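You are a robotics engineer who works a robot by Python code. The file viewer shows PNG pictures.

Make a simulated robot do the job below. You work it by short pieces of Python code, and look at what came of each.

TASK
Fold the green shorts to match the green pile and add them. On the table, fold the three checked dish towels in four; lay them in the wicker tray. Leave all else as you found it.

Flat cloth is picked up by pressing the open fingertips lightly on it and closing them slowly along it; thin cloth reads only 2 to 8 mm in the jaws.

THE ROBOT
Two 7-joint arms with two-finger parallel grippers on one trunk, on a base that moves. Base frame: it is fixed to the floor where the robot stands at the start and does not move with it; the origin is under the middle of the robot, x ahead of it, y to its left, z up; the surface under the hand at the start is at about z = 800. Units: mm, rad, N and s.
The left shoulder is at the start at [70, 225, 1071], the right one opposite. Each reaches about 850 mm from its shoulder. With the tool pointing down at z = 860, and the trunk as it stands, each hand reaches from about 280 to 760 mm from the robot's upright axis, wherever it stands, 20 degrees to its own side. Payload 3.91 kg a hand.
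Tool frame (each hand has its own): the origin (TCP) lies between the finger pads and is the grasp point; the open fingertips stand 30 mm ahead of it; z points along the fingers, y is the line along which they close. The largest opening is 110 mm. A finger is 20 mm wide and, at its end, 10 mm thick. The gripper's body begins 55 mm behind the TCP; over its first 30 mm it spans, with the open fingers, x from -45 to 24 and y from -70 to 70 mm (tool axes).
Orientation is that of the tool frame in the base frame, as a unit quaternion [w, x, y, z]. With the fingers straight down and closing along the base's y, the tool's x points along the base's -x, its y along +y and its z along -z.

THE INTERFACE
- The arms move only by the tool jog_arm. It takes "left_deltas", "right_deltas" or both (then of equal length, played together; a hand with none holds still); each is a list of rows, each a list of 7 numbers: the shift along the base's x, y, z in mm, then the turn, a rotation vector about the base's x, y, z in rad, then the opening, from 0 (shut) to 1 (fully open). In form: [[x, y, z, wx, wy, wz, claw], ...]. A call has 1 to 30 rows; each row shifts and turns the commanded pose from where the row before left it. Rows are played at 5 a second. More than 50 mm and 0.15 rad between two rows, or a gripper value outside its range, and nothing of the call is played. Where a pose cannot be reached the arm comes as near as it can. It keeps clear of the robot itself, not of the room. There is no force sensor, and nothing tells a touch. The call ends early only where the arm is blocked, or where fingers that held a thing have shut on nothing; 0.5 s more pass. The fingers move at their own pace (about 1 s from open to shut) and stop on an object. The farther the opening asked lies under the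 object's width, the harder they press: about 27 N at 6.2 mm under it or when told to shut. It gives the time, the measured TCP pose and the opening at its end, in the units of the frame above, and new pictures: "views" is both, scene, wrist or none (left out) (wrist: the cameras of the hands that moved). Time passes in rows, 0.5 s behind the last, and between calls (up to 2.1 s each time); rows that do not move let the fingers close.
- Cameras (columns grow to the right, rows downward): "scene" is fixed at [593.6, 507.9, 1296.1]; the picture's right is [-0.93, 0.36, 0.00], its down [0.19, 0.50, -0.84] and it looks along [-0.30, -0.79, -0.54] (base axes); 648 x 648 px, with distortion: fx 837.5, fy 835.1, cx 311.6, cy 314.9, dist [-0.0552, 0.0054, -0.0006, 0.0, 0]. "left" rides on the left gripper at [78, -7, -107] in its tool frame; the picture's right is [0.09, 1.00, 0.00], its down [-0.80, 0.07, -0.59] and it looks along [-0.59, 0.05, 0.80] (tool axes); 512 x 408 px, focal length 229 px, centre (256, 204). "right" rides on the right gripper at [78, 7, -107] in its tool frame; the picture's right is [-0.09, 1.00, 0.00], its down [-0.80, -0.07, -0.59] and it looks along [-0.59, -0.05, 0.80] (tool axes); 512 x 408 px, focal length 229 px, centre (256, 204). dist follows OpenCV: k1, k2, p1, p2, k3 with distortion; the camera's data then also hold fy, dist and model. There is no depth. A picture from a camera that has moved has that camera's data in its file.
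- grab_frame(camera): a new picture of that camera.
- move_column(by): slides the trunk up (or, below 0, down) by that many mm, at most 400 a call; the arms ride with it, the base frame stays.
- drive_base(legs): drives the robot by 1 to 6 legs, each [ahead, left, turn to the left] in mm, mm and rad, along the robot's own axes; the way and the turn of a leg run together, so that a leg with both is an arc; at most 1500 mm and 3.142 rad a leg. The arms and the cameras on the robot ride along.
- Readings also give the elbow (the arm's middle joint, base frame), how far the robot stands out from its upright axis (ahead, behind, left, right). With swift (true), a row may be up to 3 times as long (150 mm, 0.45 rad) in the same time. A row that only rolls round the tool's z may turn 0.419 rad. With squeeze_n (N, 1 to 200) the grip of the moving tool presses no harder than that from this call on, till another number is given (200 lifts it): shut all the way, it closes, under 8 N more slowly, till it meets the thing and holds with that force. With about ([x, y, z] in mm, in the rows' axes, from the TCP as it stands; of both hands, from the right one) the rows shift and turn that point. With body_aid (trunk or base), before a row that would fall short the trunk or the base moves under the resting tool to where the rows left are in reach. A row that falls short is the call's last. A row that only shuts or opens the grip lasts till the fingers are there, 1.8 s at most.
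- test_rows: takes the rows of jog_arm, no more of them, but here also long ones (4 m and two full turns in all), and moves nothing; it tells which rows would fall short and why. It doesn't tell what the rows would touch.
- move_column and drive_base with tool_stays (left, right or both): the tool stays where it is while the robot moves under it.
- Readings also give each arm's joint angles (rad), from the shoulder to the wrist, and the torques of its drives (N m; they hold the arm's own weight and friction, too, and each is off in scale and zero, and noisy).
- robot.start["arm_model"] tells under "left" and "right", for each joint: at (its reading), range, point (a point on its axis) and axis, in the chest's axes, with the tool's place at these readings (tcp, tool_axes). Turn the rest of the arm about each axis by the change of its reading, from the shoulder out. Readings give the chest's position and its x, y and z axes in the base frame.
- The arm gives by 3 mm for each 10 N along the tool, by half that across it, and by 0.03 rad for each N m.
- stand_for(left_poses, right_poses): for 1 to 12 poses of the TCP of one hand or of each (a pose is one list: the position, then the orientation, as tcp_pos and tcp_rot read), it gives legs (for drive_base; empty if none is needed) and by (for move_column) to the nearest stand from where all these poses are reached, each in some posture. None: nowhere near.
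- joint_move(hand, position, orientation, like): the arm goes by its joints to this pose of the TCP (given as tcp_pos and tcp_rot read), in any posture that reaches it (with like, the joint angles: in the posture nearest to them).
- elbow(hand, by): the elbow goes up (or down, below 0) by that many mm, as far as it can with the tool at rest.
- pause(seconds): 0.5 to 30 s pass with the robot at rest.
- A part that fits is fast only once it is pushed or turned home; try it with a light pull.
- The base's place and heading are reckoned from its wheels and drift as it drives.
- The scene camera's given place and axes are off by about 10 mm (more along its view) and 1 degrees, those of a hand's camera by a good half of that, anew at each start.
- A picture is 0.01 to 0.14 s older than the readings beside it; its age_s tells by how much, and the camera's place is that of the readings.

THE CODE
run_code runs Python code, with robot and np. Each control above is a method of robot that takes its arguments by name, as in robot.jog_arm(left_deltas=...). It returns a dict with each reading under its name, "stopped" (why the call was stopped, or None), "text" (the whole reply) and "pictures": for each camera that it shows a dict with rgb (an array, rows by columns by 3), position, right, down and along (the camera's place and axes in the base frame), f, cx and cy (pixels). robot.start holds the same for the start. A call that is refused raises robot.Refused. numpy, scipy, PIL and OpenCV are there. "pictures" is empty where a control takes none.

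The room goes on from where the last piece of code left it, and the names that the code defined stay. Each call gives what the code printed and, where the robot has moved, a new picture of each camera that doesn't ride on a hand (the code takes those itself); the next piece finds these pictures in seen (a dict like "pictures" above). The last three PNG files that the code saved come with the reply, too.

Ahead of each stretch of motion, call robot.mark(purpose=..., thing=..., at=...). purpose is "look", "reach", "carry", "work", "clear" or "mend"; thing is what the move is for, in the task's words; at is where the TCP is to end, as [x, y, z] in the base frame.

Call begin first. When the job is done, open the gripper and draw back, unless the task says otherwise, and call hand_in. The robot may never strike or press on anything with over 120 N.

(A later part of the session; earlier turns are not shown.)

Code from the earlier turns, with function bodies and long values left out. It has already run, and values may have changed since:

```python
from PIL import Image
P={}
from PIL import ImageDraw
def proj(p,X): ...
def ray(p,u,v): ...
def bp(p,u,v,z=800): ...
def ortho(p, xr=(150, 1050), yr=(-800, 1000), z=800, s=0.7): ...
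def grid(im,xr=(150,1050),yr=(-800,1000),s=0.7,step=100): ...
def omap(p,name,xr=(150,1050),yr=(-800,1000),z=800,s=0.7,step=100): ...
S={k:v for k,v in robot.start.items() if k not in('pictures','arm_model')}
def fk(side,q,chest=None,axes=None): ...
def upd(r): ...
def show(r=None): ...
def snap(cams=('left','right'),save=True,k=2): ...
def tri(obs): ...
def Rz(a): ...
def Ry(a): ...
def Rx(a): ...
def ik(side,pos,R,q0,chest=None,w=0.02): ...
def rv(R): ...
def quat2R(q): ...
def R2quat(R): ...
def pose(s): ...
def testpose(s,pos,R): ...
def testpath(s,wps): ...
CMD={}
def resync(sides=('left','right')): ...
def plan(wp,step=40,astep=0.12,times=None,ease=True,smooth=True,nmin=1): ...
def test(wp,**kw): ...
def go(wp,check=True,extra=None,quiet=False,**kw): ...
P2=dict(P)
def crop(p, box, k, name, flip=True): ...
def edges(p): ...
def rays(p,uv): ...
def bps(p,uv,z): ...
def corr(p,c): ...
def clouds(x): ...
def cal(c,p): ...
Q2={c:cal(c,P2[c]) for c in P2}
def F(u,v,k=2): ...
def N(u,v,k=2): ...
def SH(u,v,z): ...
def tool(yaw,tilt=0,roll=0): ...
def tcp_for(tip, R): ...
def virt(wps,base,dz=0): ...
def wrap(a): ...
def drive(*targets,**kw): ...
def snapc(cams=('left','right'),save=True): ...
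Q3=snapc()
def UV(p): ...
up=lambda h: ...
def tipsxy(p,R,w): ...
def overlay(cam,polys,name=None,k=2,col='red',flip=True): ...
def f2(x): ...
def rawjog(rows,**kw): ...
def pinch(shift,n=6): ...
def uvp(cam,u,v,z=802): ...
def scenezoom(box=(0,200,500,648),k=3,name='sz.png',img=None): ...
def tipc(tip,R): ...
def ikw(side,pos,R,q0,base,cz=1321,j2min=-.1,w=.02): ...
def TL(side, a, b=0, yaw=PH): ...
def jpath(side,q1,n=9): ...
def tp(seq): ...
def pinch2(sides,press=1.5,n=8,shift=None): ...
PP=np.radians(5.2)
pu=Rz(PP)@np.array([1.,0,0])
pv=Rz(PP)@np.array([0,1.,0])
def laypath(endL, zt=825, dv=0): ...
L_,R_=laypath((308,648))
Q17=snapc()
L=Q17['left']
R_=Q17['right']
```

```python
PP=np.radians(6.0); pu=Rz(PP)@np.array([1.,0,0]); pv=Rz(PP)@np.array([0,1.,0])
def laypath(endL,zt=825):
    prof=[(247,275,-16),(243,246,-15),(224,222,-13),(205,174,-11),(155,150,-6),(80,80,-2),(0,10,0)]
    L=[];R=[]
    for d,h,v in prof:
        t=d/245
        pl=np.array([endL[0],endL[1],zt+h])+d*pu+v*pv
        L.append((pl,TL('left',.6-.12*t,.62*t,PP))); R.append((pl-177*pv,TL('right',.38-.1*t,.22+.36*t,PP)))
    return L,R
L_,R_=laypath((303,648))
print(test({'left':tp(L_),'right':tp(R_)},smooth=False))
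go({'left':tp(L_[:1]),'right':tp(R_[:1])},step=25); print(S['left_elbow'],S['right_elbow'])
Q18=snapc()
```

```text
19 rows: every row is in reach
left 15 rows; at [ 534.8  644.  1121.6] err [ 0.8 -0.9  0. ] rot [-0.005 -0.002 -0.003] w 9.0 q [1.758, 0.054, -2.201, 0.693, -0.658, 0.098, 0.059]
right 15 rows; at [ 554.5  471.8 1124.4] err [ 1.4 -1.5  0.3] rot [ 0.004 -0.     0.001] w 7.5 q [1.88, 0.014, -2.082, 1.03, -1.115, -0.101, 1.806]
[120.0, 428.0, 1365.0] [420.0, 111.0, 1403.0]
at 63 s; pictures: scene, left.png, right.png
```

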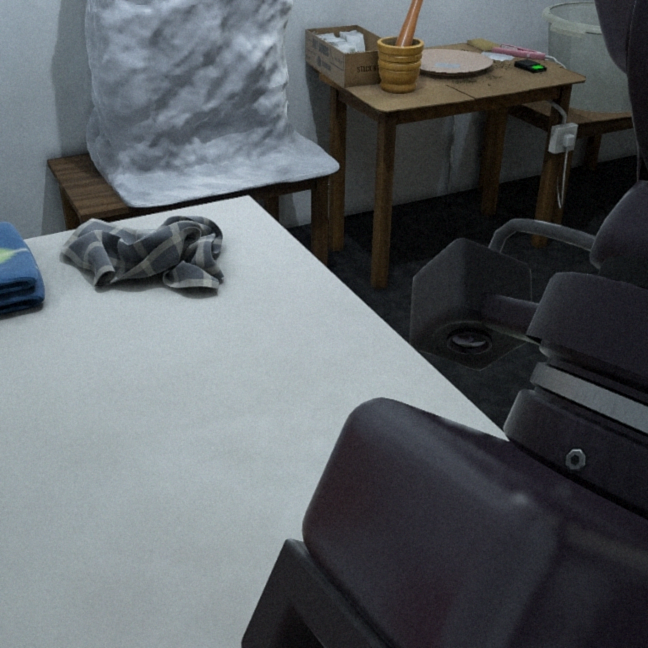

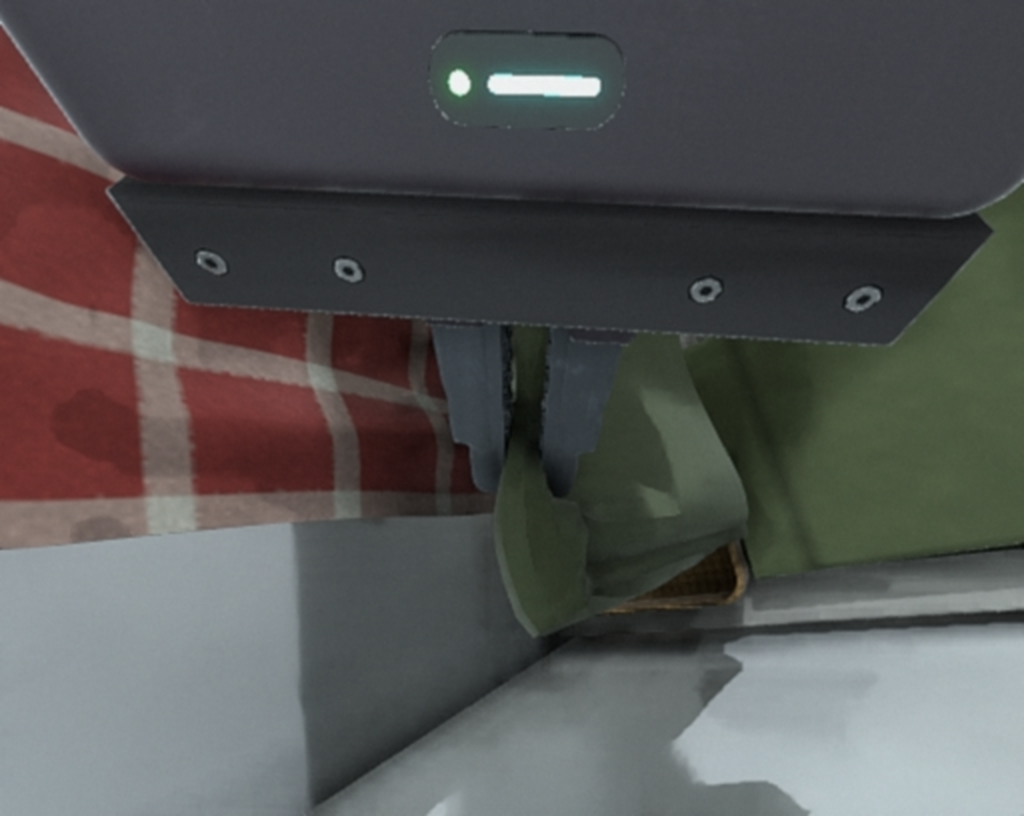

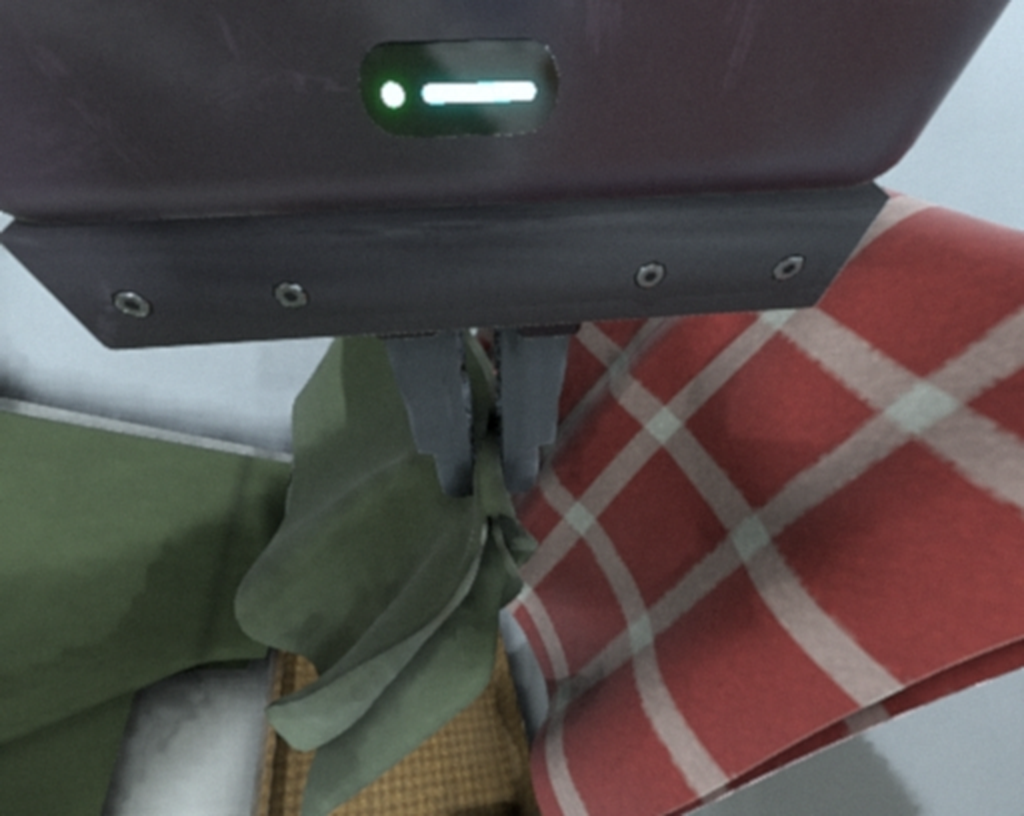

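```python
L=Q18['left'];R_=Q18['right']
print('pile far-left',bp(L,*F(757,579),z=823),'left edge',bp(L,*F(1020,547),z=823),bp(R_,*F(5,411),z=823),bp(R_,*F(290,463),z=823),'waist corner',bp(R_,*F(268,658),z=823))
print('hem corner low (z 930)',bp(R_,*F(310,815),z=930),'wave',bp(R_,*F(237,610),z=935),'inner hem',bp(L,*F(746,525),z=935))
```

```text
pile far-left [529.307 746.159 823.   ] left edge [383.037 726.04  823.   ] [317.734 717.574 823.   ] [526.774 743.095 823.   ] waist corner [553.823 550.624 823.   ]
hem corner low (z 930) [572.86  435.431 930.   ] wave [519.641 517.043 935.   ] inner hem [512.455 695.587 935.   ]
at 63 s; pictures: none, as the robot has not moved
```

```python
def laypath(endL,prof,zt=825):
    L=[];R=[]
    for d,h,v in prof:
        t=d/245
        pl=np.array([endL[0],endL[1],zt+h])+d*pu+v*pv
        L.append((pl,TL('left',.6-.12*t,.62*t,PP))); R.append((pl-177*pv,TL('right',.38-.1*t,.22+.36*t,PP)))
    return L,R
L_,R_=laypath((303,651),[(232,250,-12),(210,222,-10),(200,180,-8),(152,153,-4),(128,130,-3),(70,76,-1),(0,10,0)])
print(test({'left':tp(L_),'right':tp(R_)}))
go({'left':tp(L_[:5]),'right':tp(R_[:5])},step=18); print(S['left_elbow'],S['right_elbow'])
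Q19=snapc()
```

```text
11 rows: every row is in reach
left 12 rows; at [423.1 645.5 979.8] err [ 0.5 -0.4  0.4] rot [-0.005 -0.002 -0.004] w 9.0 q [1.6, 0.187, -2.171, 0.904, -0.831, -0.185, 0.059]
right 12 rows; at [439.7 474.5 981.4] err [ 1.5 -0.8  0.3] rot [ 0.002 -0.006  0.004] w 7.2 q [1.649, -0.052, -2.091, 1.14, -0.963, -0.223, 1.981]
[92.0, 456.0, 1319.0] [414.0, 131.0, 1335.0]
at 67 s; pictures: scene, left.png, right.png
```

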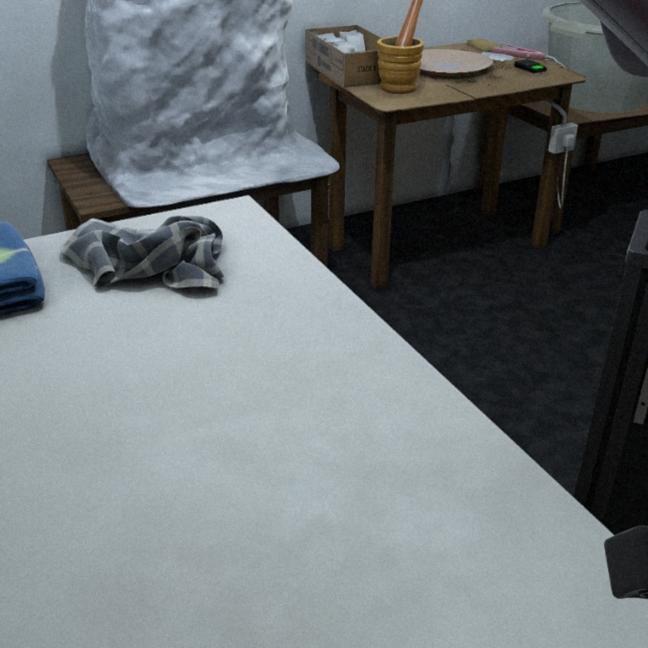

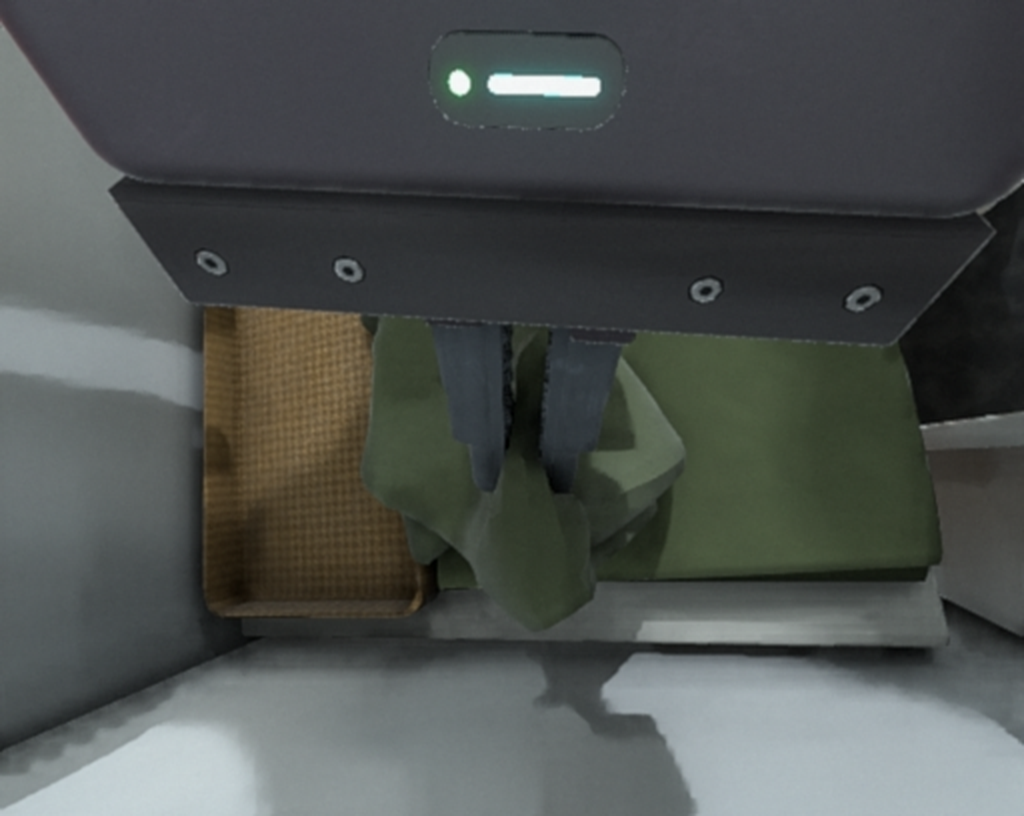

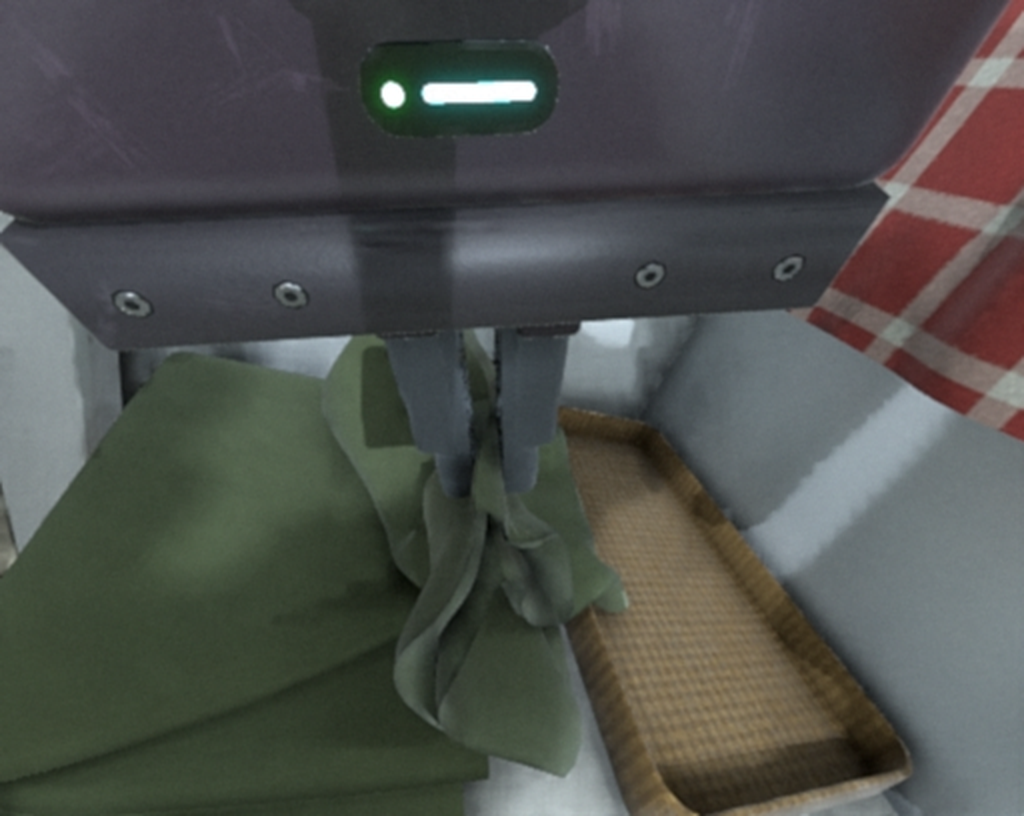

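```python
def crop(p,box,k,name,flip=True,gam=0.8):
    a=p['rgb'][::-1,::-1] if flip else p['rgb']
    sub=a[box[1]//2:box[3]//2,box[0]//2:box[2]//2].astype(float); lo,hi=np.percentile(sub,[0.5,97]); a=(255*np.clip((a-lo)/(hi-lo),0,1)**gam).astype('u1')
    I=Image.fromarray(a).resize((a.shape[1]*2*k,a.shape[0]*2*k),Image.BICUBIC).crop([b*k for b in box]); D=ImageDraw.Draw(I,'RGBA')
    st=20 if k>=4 else 50
    for u in range(int(np.ceil(box[0]/st)*st),box[2],st): D.line([((u-box[0])*k,0),((u-box[0])*k,8)],fill='red'); D.text(((u-box[0])*k+2,8),str(u),fill='red')
    for v in range(int(np.ceil(box[1]/st)*st),box[3],st): D.line([(0,(v-box[1])*k),(8,(v-box[1])*k)],fill='red'); D.text((10,(v-box[1])*k-4),str(v),fill='red')
    I.save(name)
crop(P['left'],(320,300,740,660),3,'z.png'); crop(P['right'],(290,320,680,800),3,'z2.png')
L=Q19['left'];R_=Q19['right']
print('waist end',bp(L,*F(428,563),z=830),'bulge z880',bp(L,*F(362,470),z=880),'leg bulge z 860',bp(L,*F(685,455),z=860))
print('frame',bp(R_,*F(122,400),z=825),'hem corner',bp(R_,*F(567,776),z=825),bp(R_,*F(567,776),z=805),'waist corner',bp(R_,*F(625,603),z=830))
```

```text
waist end [536.167 728.552 830.   ] bulge z880 [553.231 667.618 880.   ] leg bulge z 860 [378.239 656.524 860.   ]
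frame [264.074 641.022 825.   ] hem corner [532.353 443.995 825.   ] [543.227 450.804 805.   ] waist corner [594.533 534.571 830.   ]
at 67 s; pictures: z.png, z2.png
```

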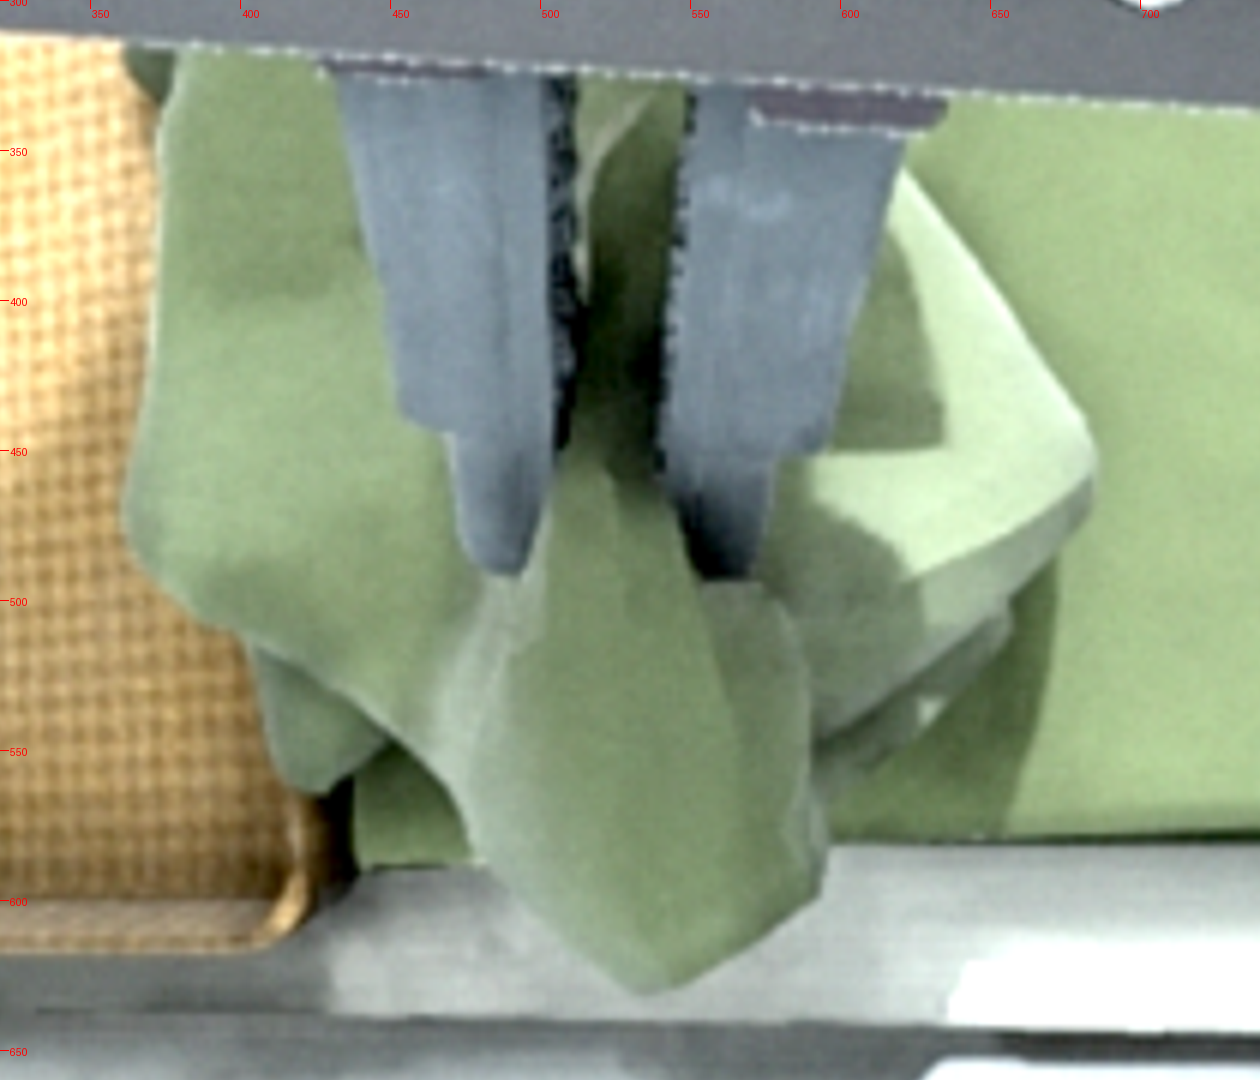

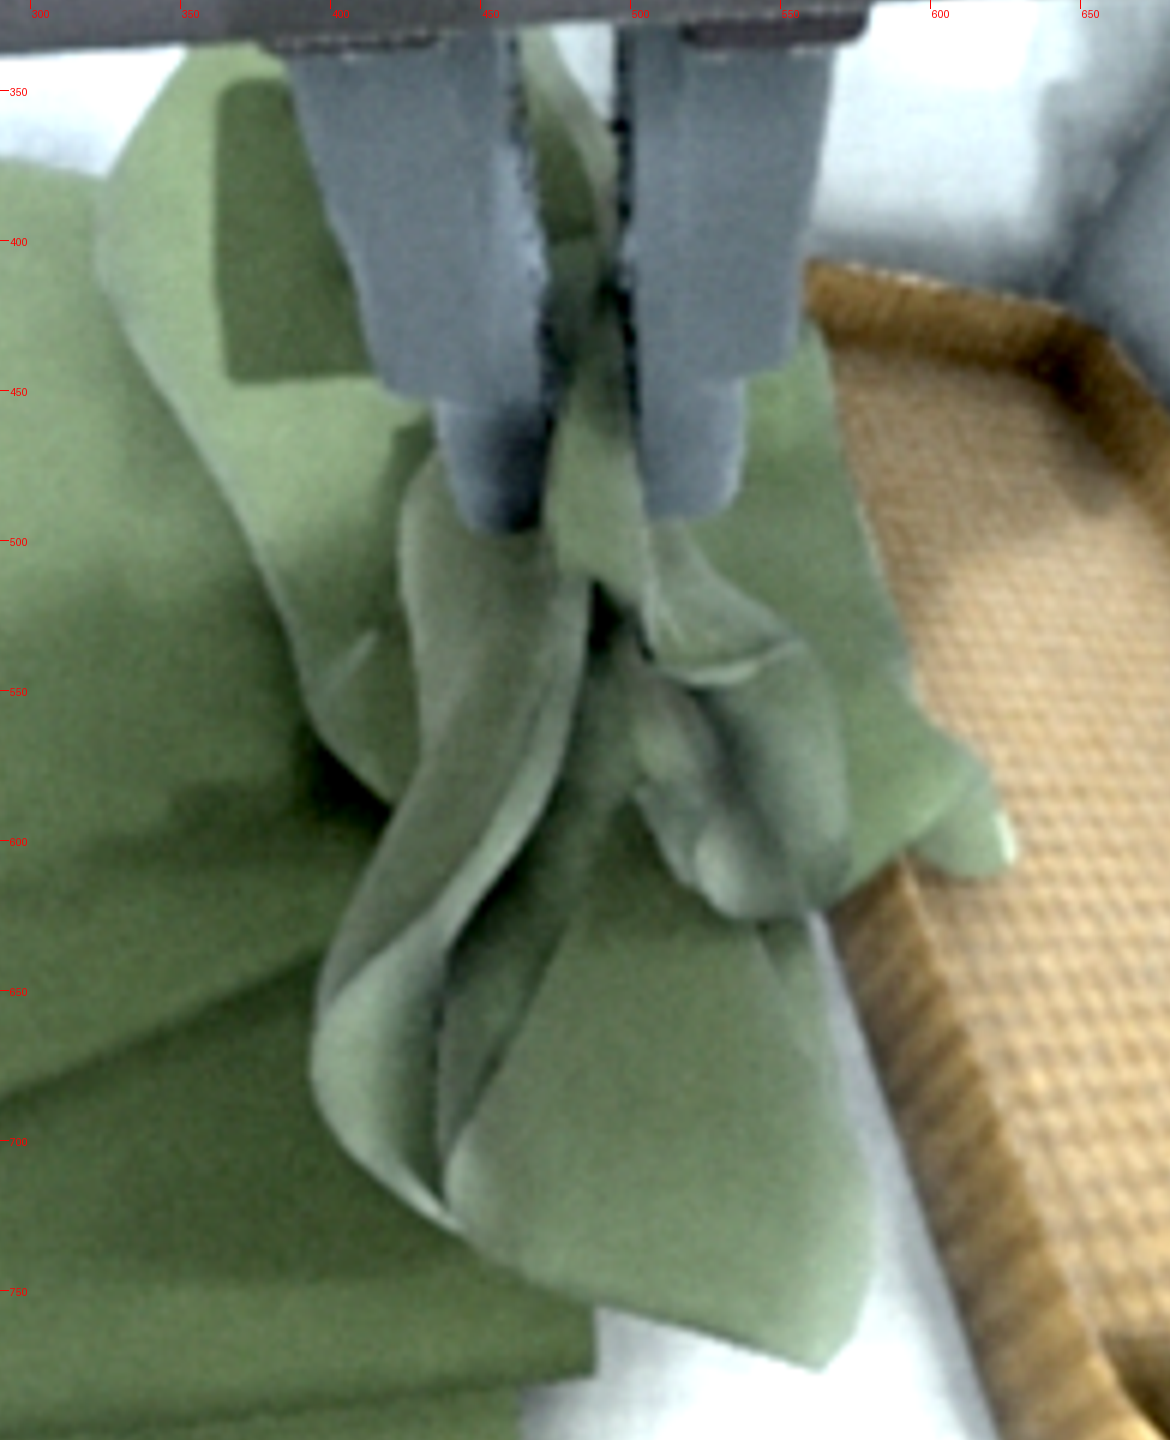

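```python
crop(P['left'],(800,300,1024,700),3,'z.png',gam=.6); crop(P['right'],(0,200,260,620),3,'z2.png',gam=1)
print(L['position'],R_['position'])
for cam,uv in [(L,(935,450)),(L,(1020,444)),(L,(930,424)),(L,(1020,412)),(L,(945,600)),(L,(1020,632)),(R_,(122,380)),(R_,(87,450)),(R_,(80,360)),(R_,(16,550)),(R_,(2,490))]:
    d=ray(cam,*F(*uv)); c=cam['position']; print(uv,[(c+d*(y-c[1])/d[1]).round(0) for y in (631,740)],(c+d*(251-c[0])/d[0]).round(0))
```

```text
[ 384.304  658.433 1102.663] [ 410.838  367.917 1048.479]
(935, 450) [array([-156.,  631., -143.]), array([1991.,  740., 4806.])] [251. 652. 795.]
(1020, 444) [array([-70., 631., 274.]), array([1735.,  740., 3566.])] [251. 650. 859.]
(930, 424) [array([210., 631., 697.]), array([ 903.,  740., 2310.])] [251. 637. 793.]
(1020, 412) [array([209., 631., 786.]), array([ 904.,  740., 2044.])] [251. 638. 861.]
(945, 600) [array([ 436.,  631., 1222.]), array([232., 740., 749.])] [251. 730. 793.]
(1020, 632) [array([ 438.,  631., 1204.]), array([226., 740., 800.])] [251. 727. 849.]
(122, 380) [array([270., 631., 848.]), array([212., 740., 765.])] [251. 667. 821.]
(87, 450) [array([248., 631., 787.]), array([180., 740., 679.])] [251. 626. 792.]
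(80, 360) [array([250., 631., 856.]), array([183., 740., 776.])] [251. 629. 857.]
(16, 550) [array([196., 631., 676.]), array([107., 740., 522.])] [251. 563. 772.]
(2, 490) [array([197., 631., 738.]), array([108., 740., 609.])] [251. 564. 817.]
at 67 s; pictures: z.png, z2.png
```

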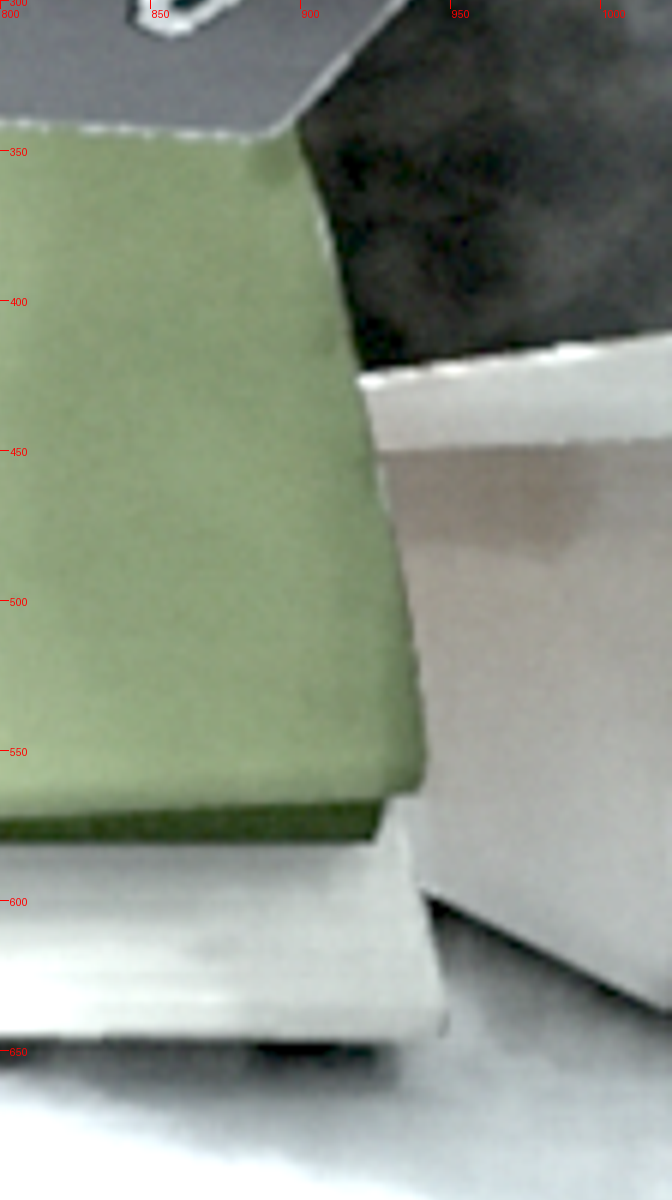

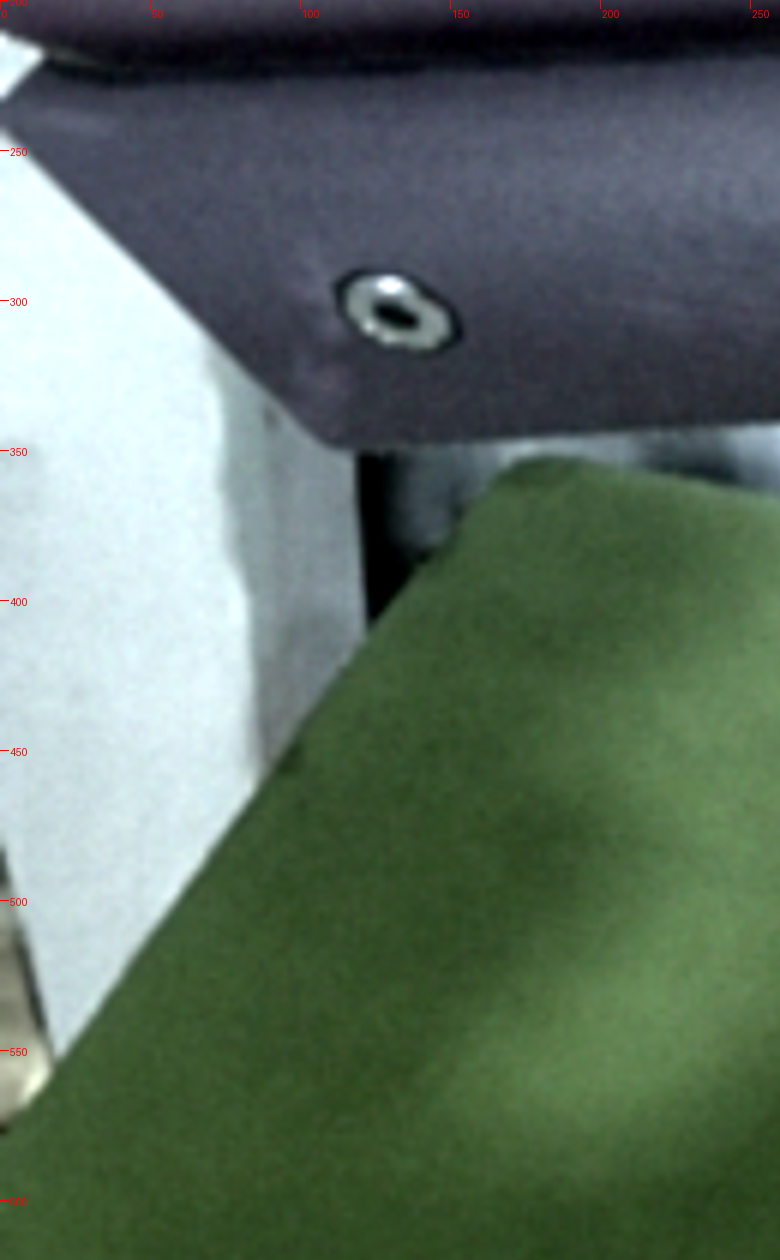

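```python
L_,R_=laypath((303,653),[(70,88,-1),(25,42,0),(0,14,0)])
go({'left':tp(L_),'right':tp(R_)},step=18); print(S['left_elbow'],S['right_elbow'])
Q20=snapc()
```

```text
left 11 rows; at [311.6 634.5 872.4] err [ 6.8 -1.7  8.6] rot [ 0.007 -0.021 -0.002] w 9.5 q [1.386, 0.204, -2.152, 0.866, -1.014, -0.368, 0.126]
right 11 rows; at [320.8 464.  872.6] err [ 4.7 -1.5  6.4] rot [ 0.013 -0.02  -0.005] w 8.0 q [1.401, -0.15, -2.114, 1.115, -0.784, -0.321, 2.014]
[84.0, 454.0, 1256.0] [386.0, 144.0, 1261.0]
at 70 s; pictures: scene, left.png, right.png
```

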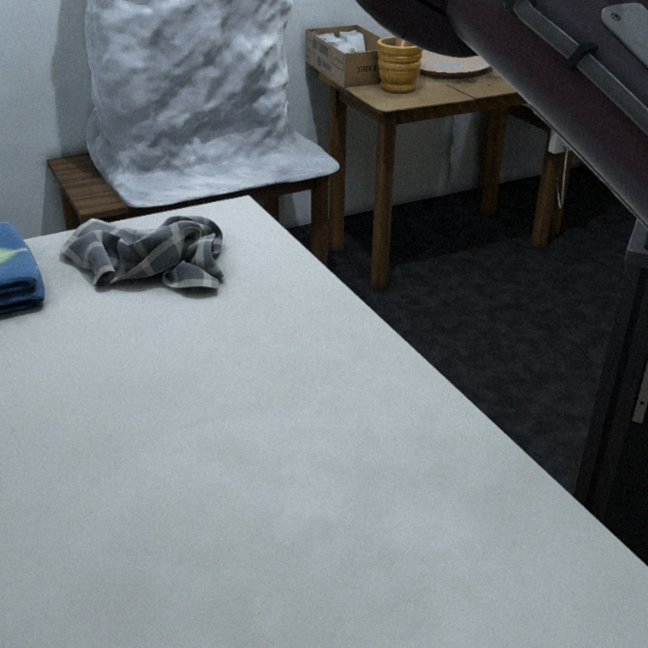

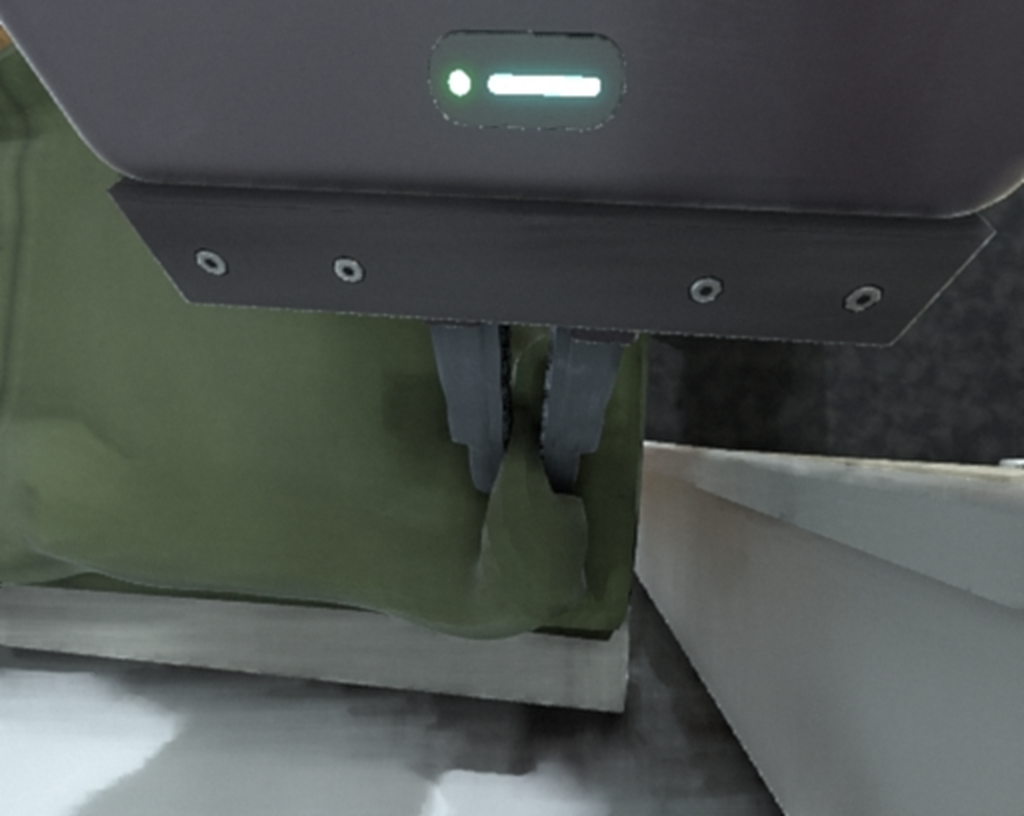

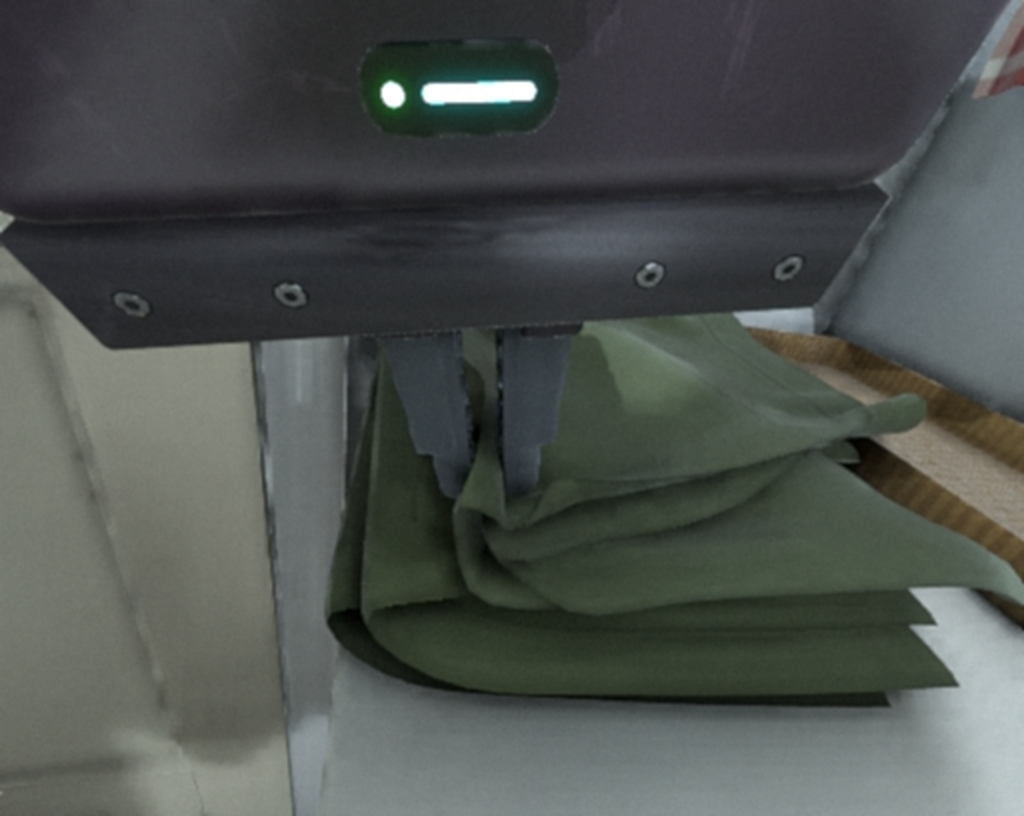

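```python
robot.mark(purpose='clear',thing='the green shorts',at=[330,560,990])
g=34/110
rawjog({'left':[[0,0,8,0,0,0,0],list(-3*pu+up(4))+[0,0,0,0],[0,0,0,0,0,0,g]],'right':[[0,0,7,0,0,0,0],list(-3*pu+up(3))+[0,0,0,0],[0,0,0,0,0,0,g]]})
Q21=snapc()
```

```text
left at [301.9 635.4 876.1] err [ 0.1 -0.4  0.3] w 34.0 stopped None
right at [314.3 464.1 876.7] err [ 1.2 -1.1  0.5] w 34.5 stopped None
at 75 s; pictures: scene, left.png, right.png
```

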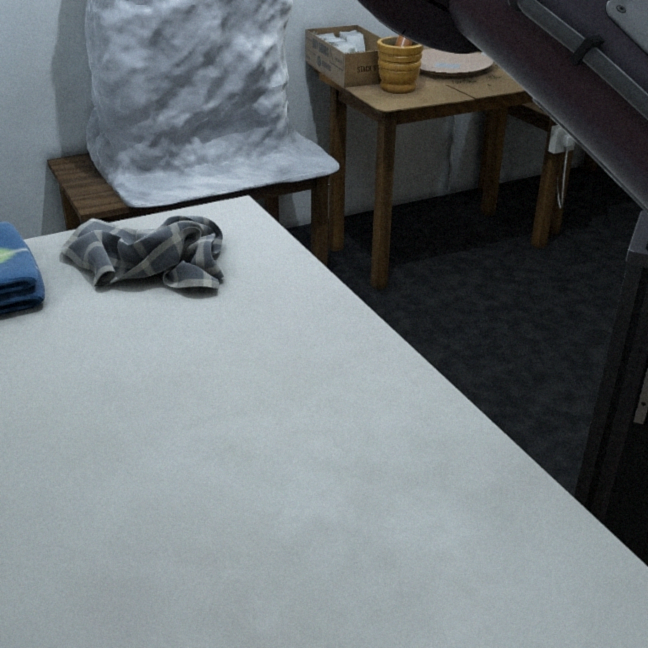

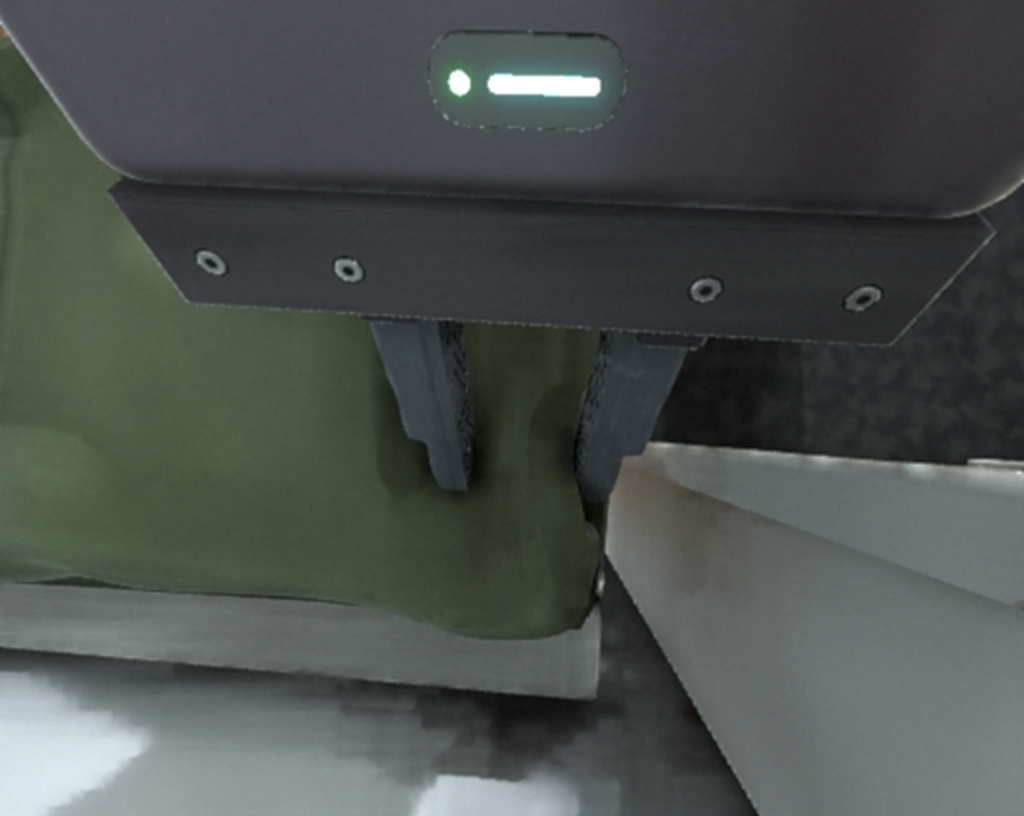

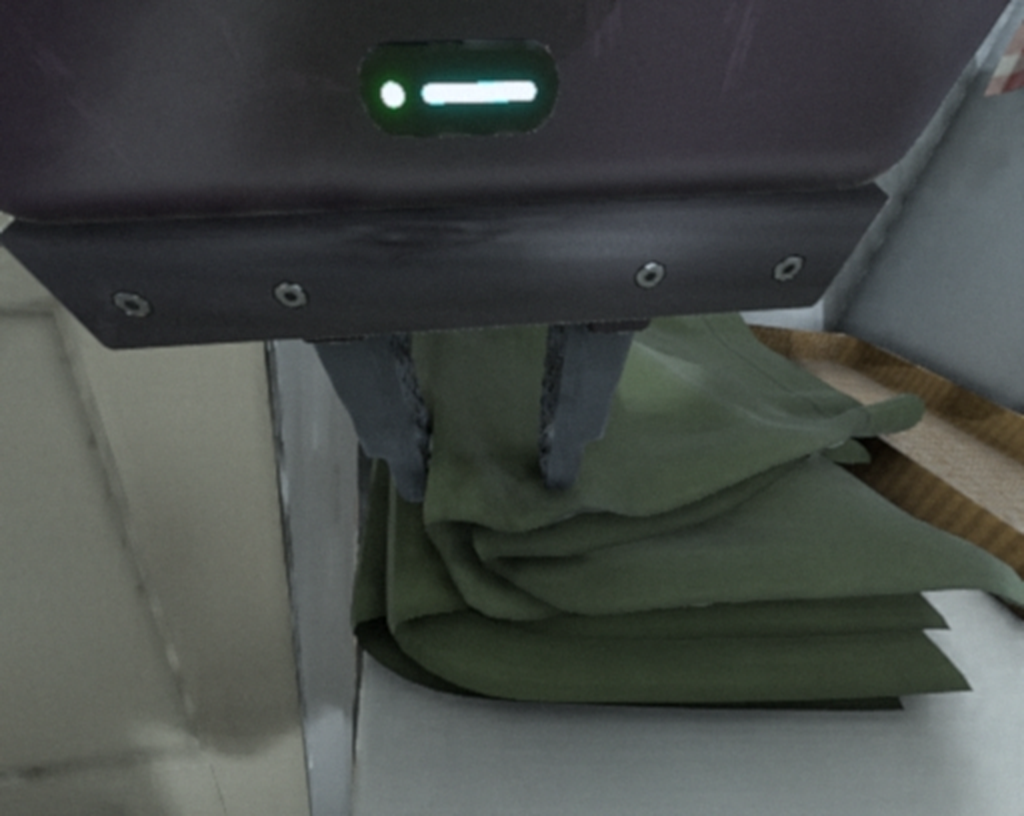

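```python
pl,Rl=CMD['left']; pr,Rr=CMD['right']
wp={'left':[(pl+[4,-14,42],Rl,None),([385,540,1010],TL('left',.35,.3,PP+.3),.45)],
    'right':[(pr+[0,-12,42],Rr,None),([385,350,1020],TL('right',.25,.3,PP-.15),.45)]}
print(test(wp,step=30)); go(wp,step=30); print(S['left_elbow'],S['right_elbow'])
Q22=snapc()
a=omap(Q22['left'],None,(200,700),(350,800),z=838,s=1.5,step=50); b=omap(Q22['right'],None,(200,700),(350,800),z=838,s=1.5,step=50)
def side(ims,name):
    I=Image.new('RGB',(sum(a.width for a in ims),max(a.height for a in ims))); x=0
    for a in ims: I.paste(a,(x,0)); x+=a.width
    I.save(name)
side([a,b],'z.png')
```

```text
8 rows: every row is in reach
left 8 rows; at [ 385.6  538.8 1010.7] err [ 0.6 -1.2  0.7] rot [-0.001  0.001 -0.005] w 48.2 q [1.611, 0.281, -1.864, 1.239, -1.25, -0.328, 0.531]
right 8 rows; at [ 386.8  348.2 1020.2] err [ 1.8 -1.8  0.2] rot [-0.001  0.001  0.001] w 49.8 q [1.744, 0.218, -1.93, 1.719, -1.255, -0.272, 2.354]
[71.0, 471.0, 1327.0] [466.0, 72.0, 1365.0]
at 78 s; pictures: scene, left.png, right.png, z.png
```

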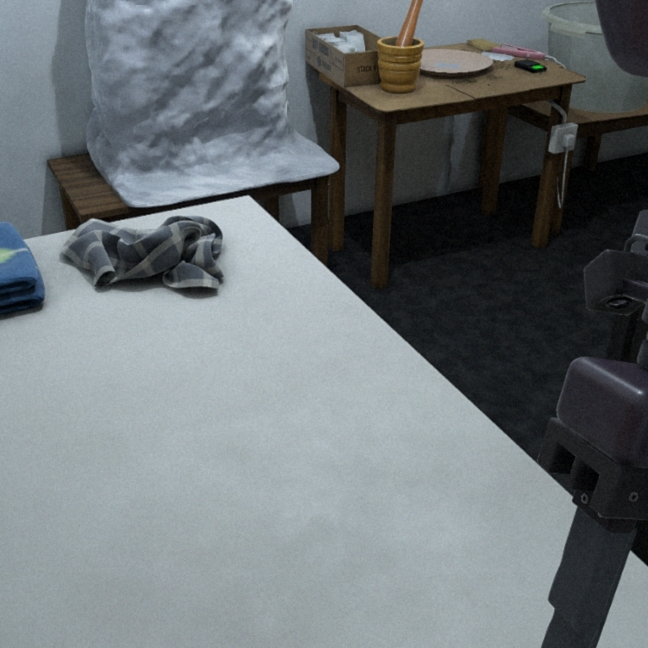

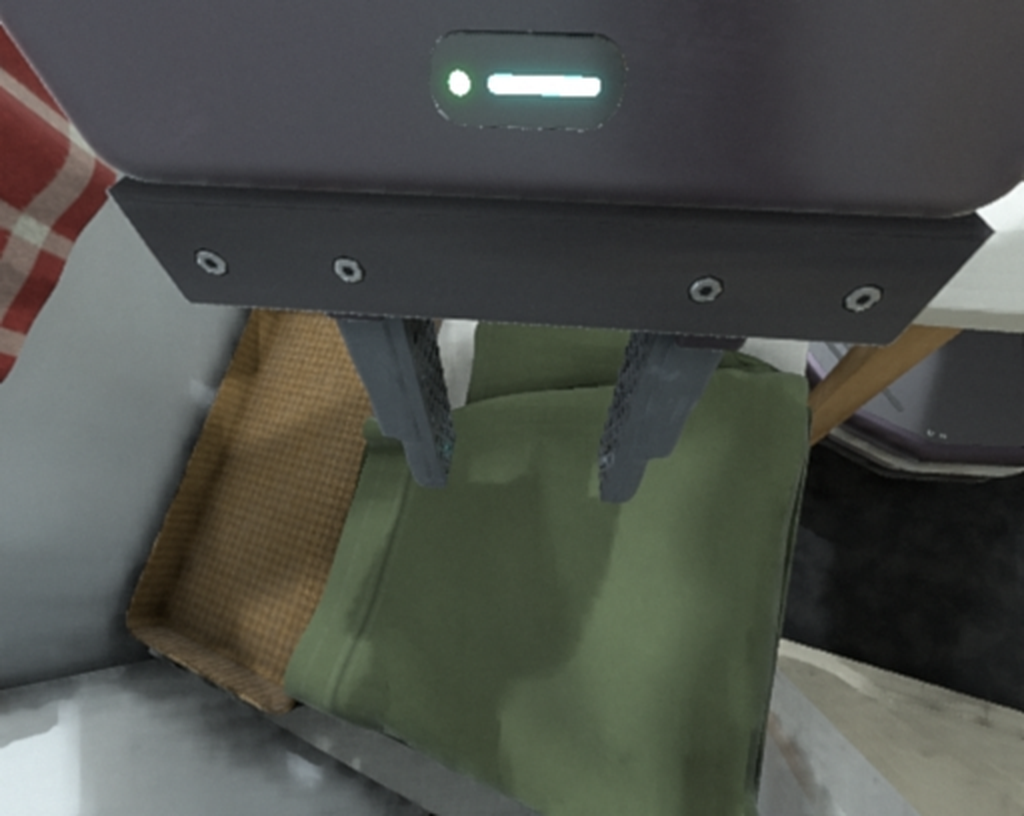

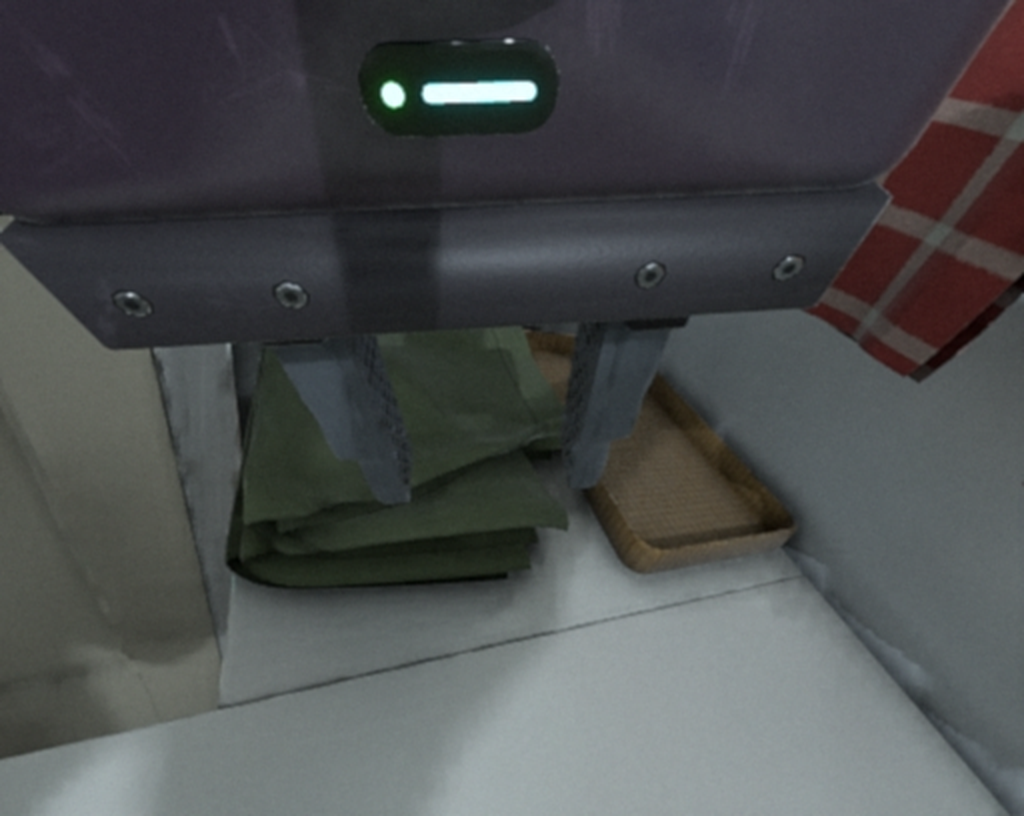

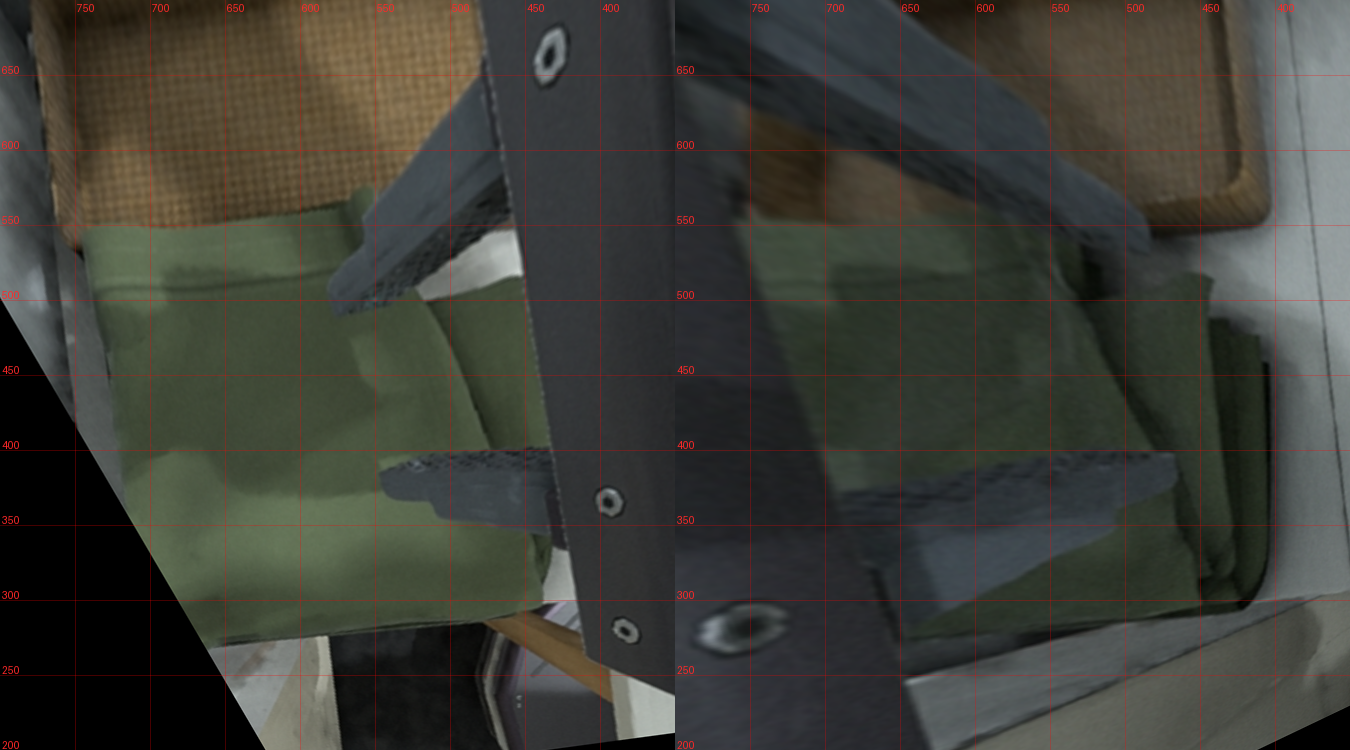

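```python
def onplane_u(cam,uv,u0,ang=PP):
    n=Rz(ang)@np.array([1.,0,0]); d=ray(cam,*F(*uv)); c=cam['position']; return c+d*(u0-c@n)/(d@n)
for u0 in [670,690]:
    print(u0,'orange top left',onplane_u(Q17['left'],(8,175),u0).round(0),'red top left',onplane_u(Q17['right'],(900,168),u0).round(0),'pink top',onplane_u(Q2['right'],(885,240),u0).round(0),'yellow top',onplane_u(Q3['right'],(895,217),u0).round(0),'red top',onplane_u(Q2['right'],(20,307),u0).round(0))
def campose(side,p,R):
    p0,R0=pose(side); c=cal(side,P[side]); A=R@R0.T; q=dict(c)
    q['position']=p+A@(c['position']-p0)
    for k in('right','down','along'): q[k]=A@c[k]
    return q
def fpx(cam,X): return ((np.array([512,408])-proj(cam,X)[0])*2).round(0)
for s,tip,R in [('left',[450,600,1300],TL('left',.4,.75,PP)),('right',[470,410,1300],TL('right',.4,.75,PP))]:
    c=campose(s,tipc(tip,R),R); print(s,c['position'].round(0),[fpx(c,X).tolist() for X in ([594,508,1296],[650,400,1250],[620,690,1250])])
crop(Q17['left'],(0,100,300,480),3,'z.png'); crop(Q17['right'],(740,100,1024,480),3,'z2.png')
```

```text
670 orange top left [ 639.  333. 1228.] red top left [ 616.  550. 1226.] pink top [ 707. -320. 1228.] yellow top [ 677.  -33. 1231.] red top [ 623.  482. 1225.]
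690 orange top left [ 659.  330. 1228.] red top left [ 632.  586. 1226.] pink top [ 728. -327. 1229.] yellow top [ 697.  -31. 1233.] red top [ 639.  517. 1226.]
left [ 352.  623. 1418.] [[329.0, 354.0], [352.0, 266.0], [379.0, 669.0]]
right [ 391.  293. 1362.] [[597.0, 445.0], [695.0, 657.0], [509.0, 386.0]]
at 78 s; pictures: z.png, z2.png
```

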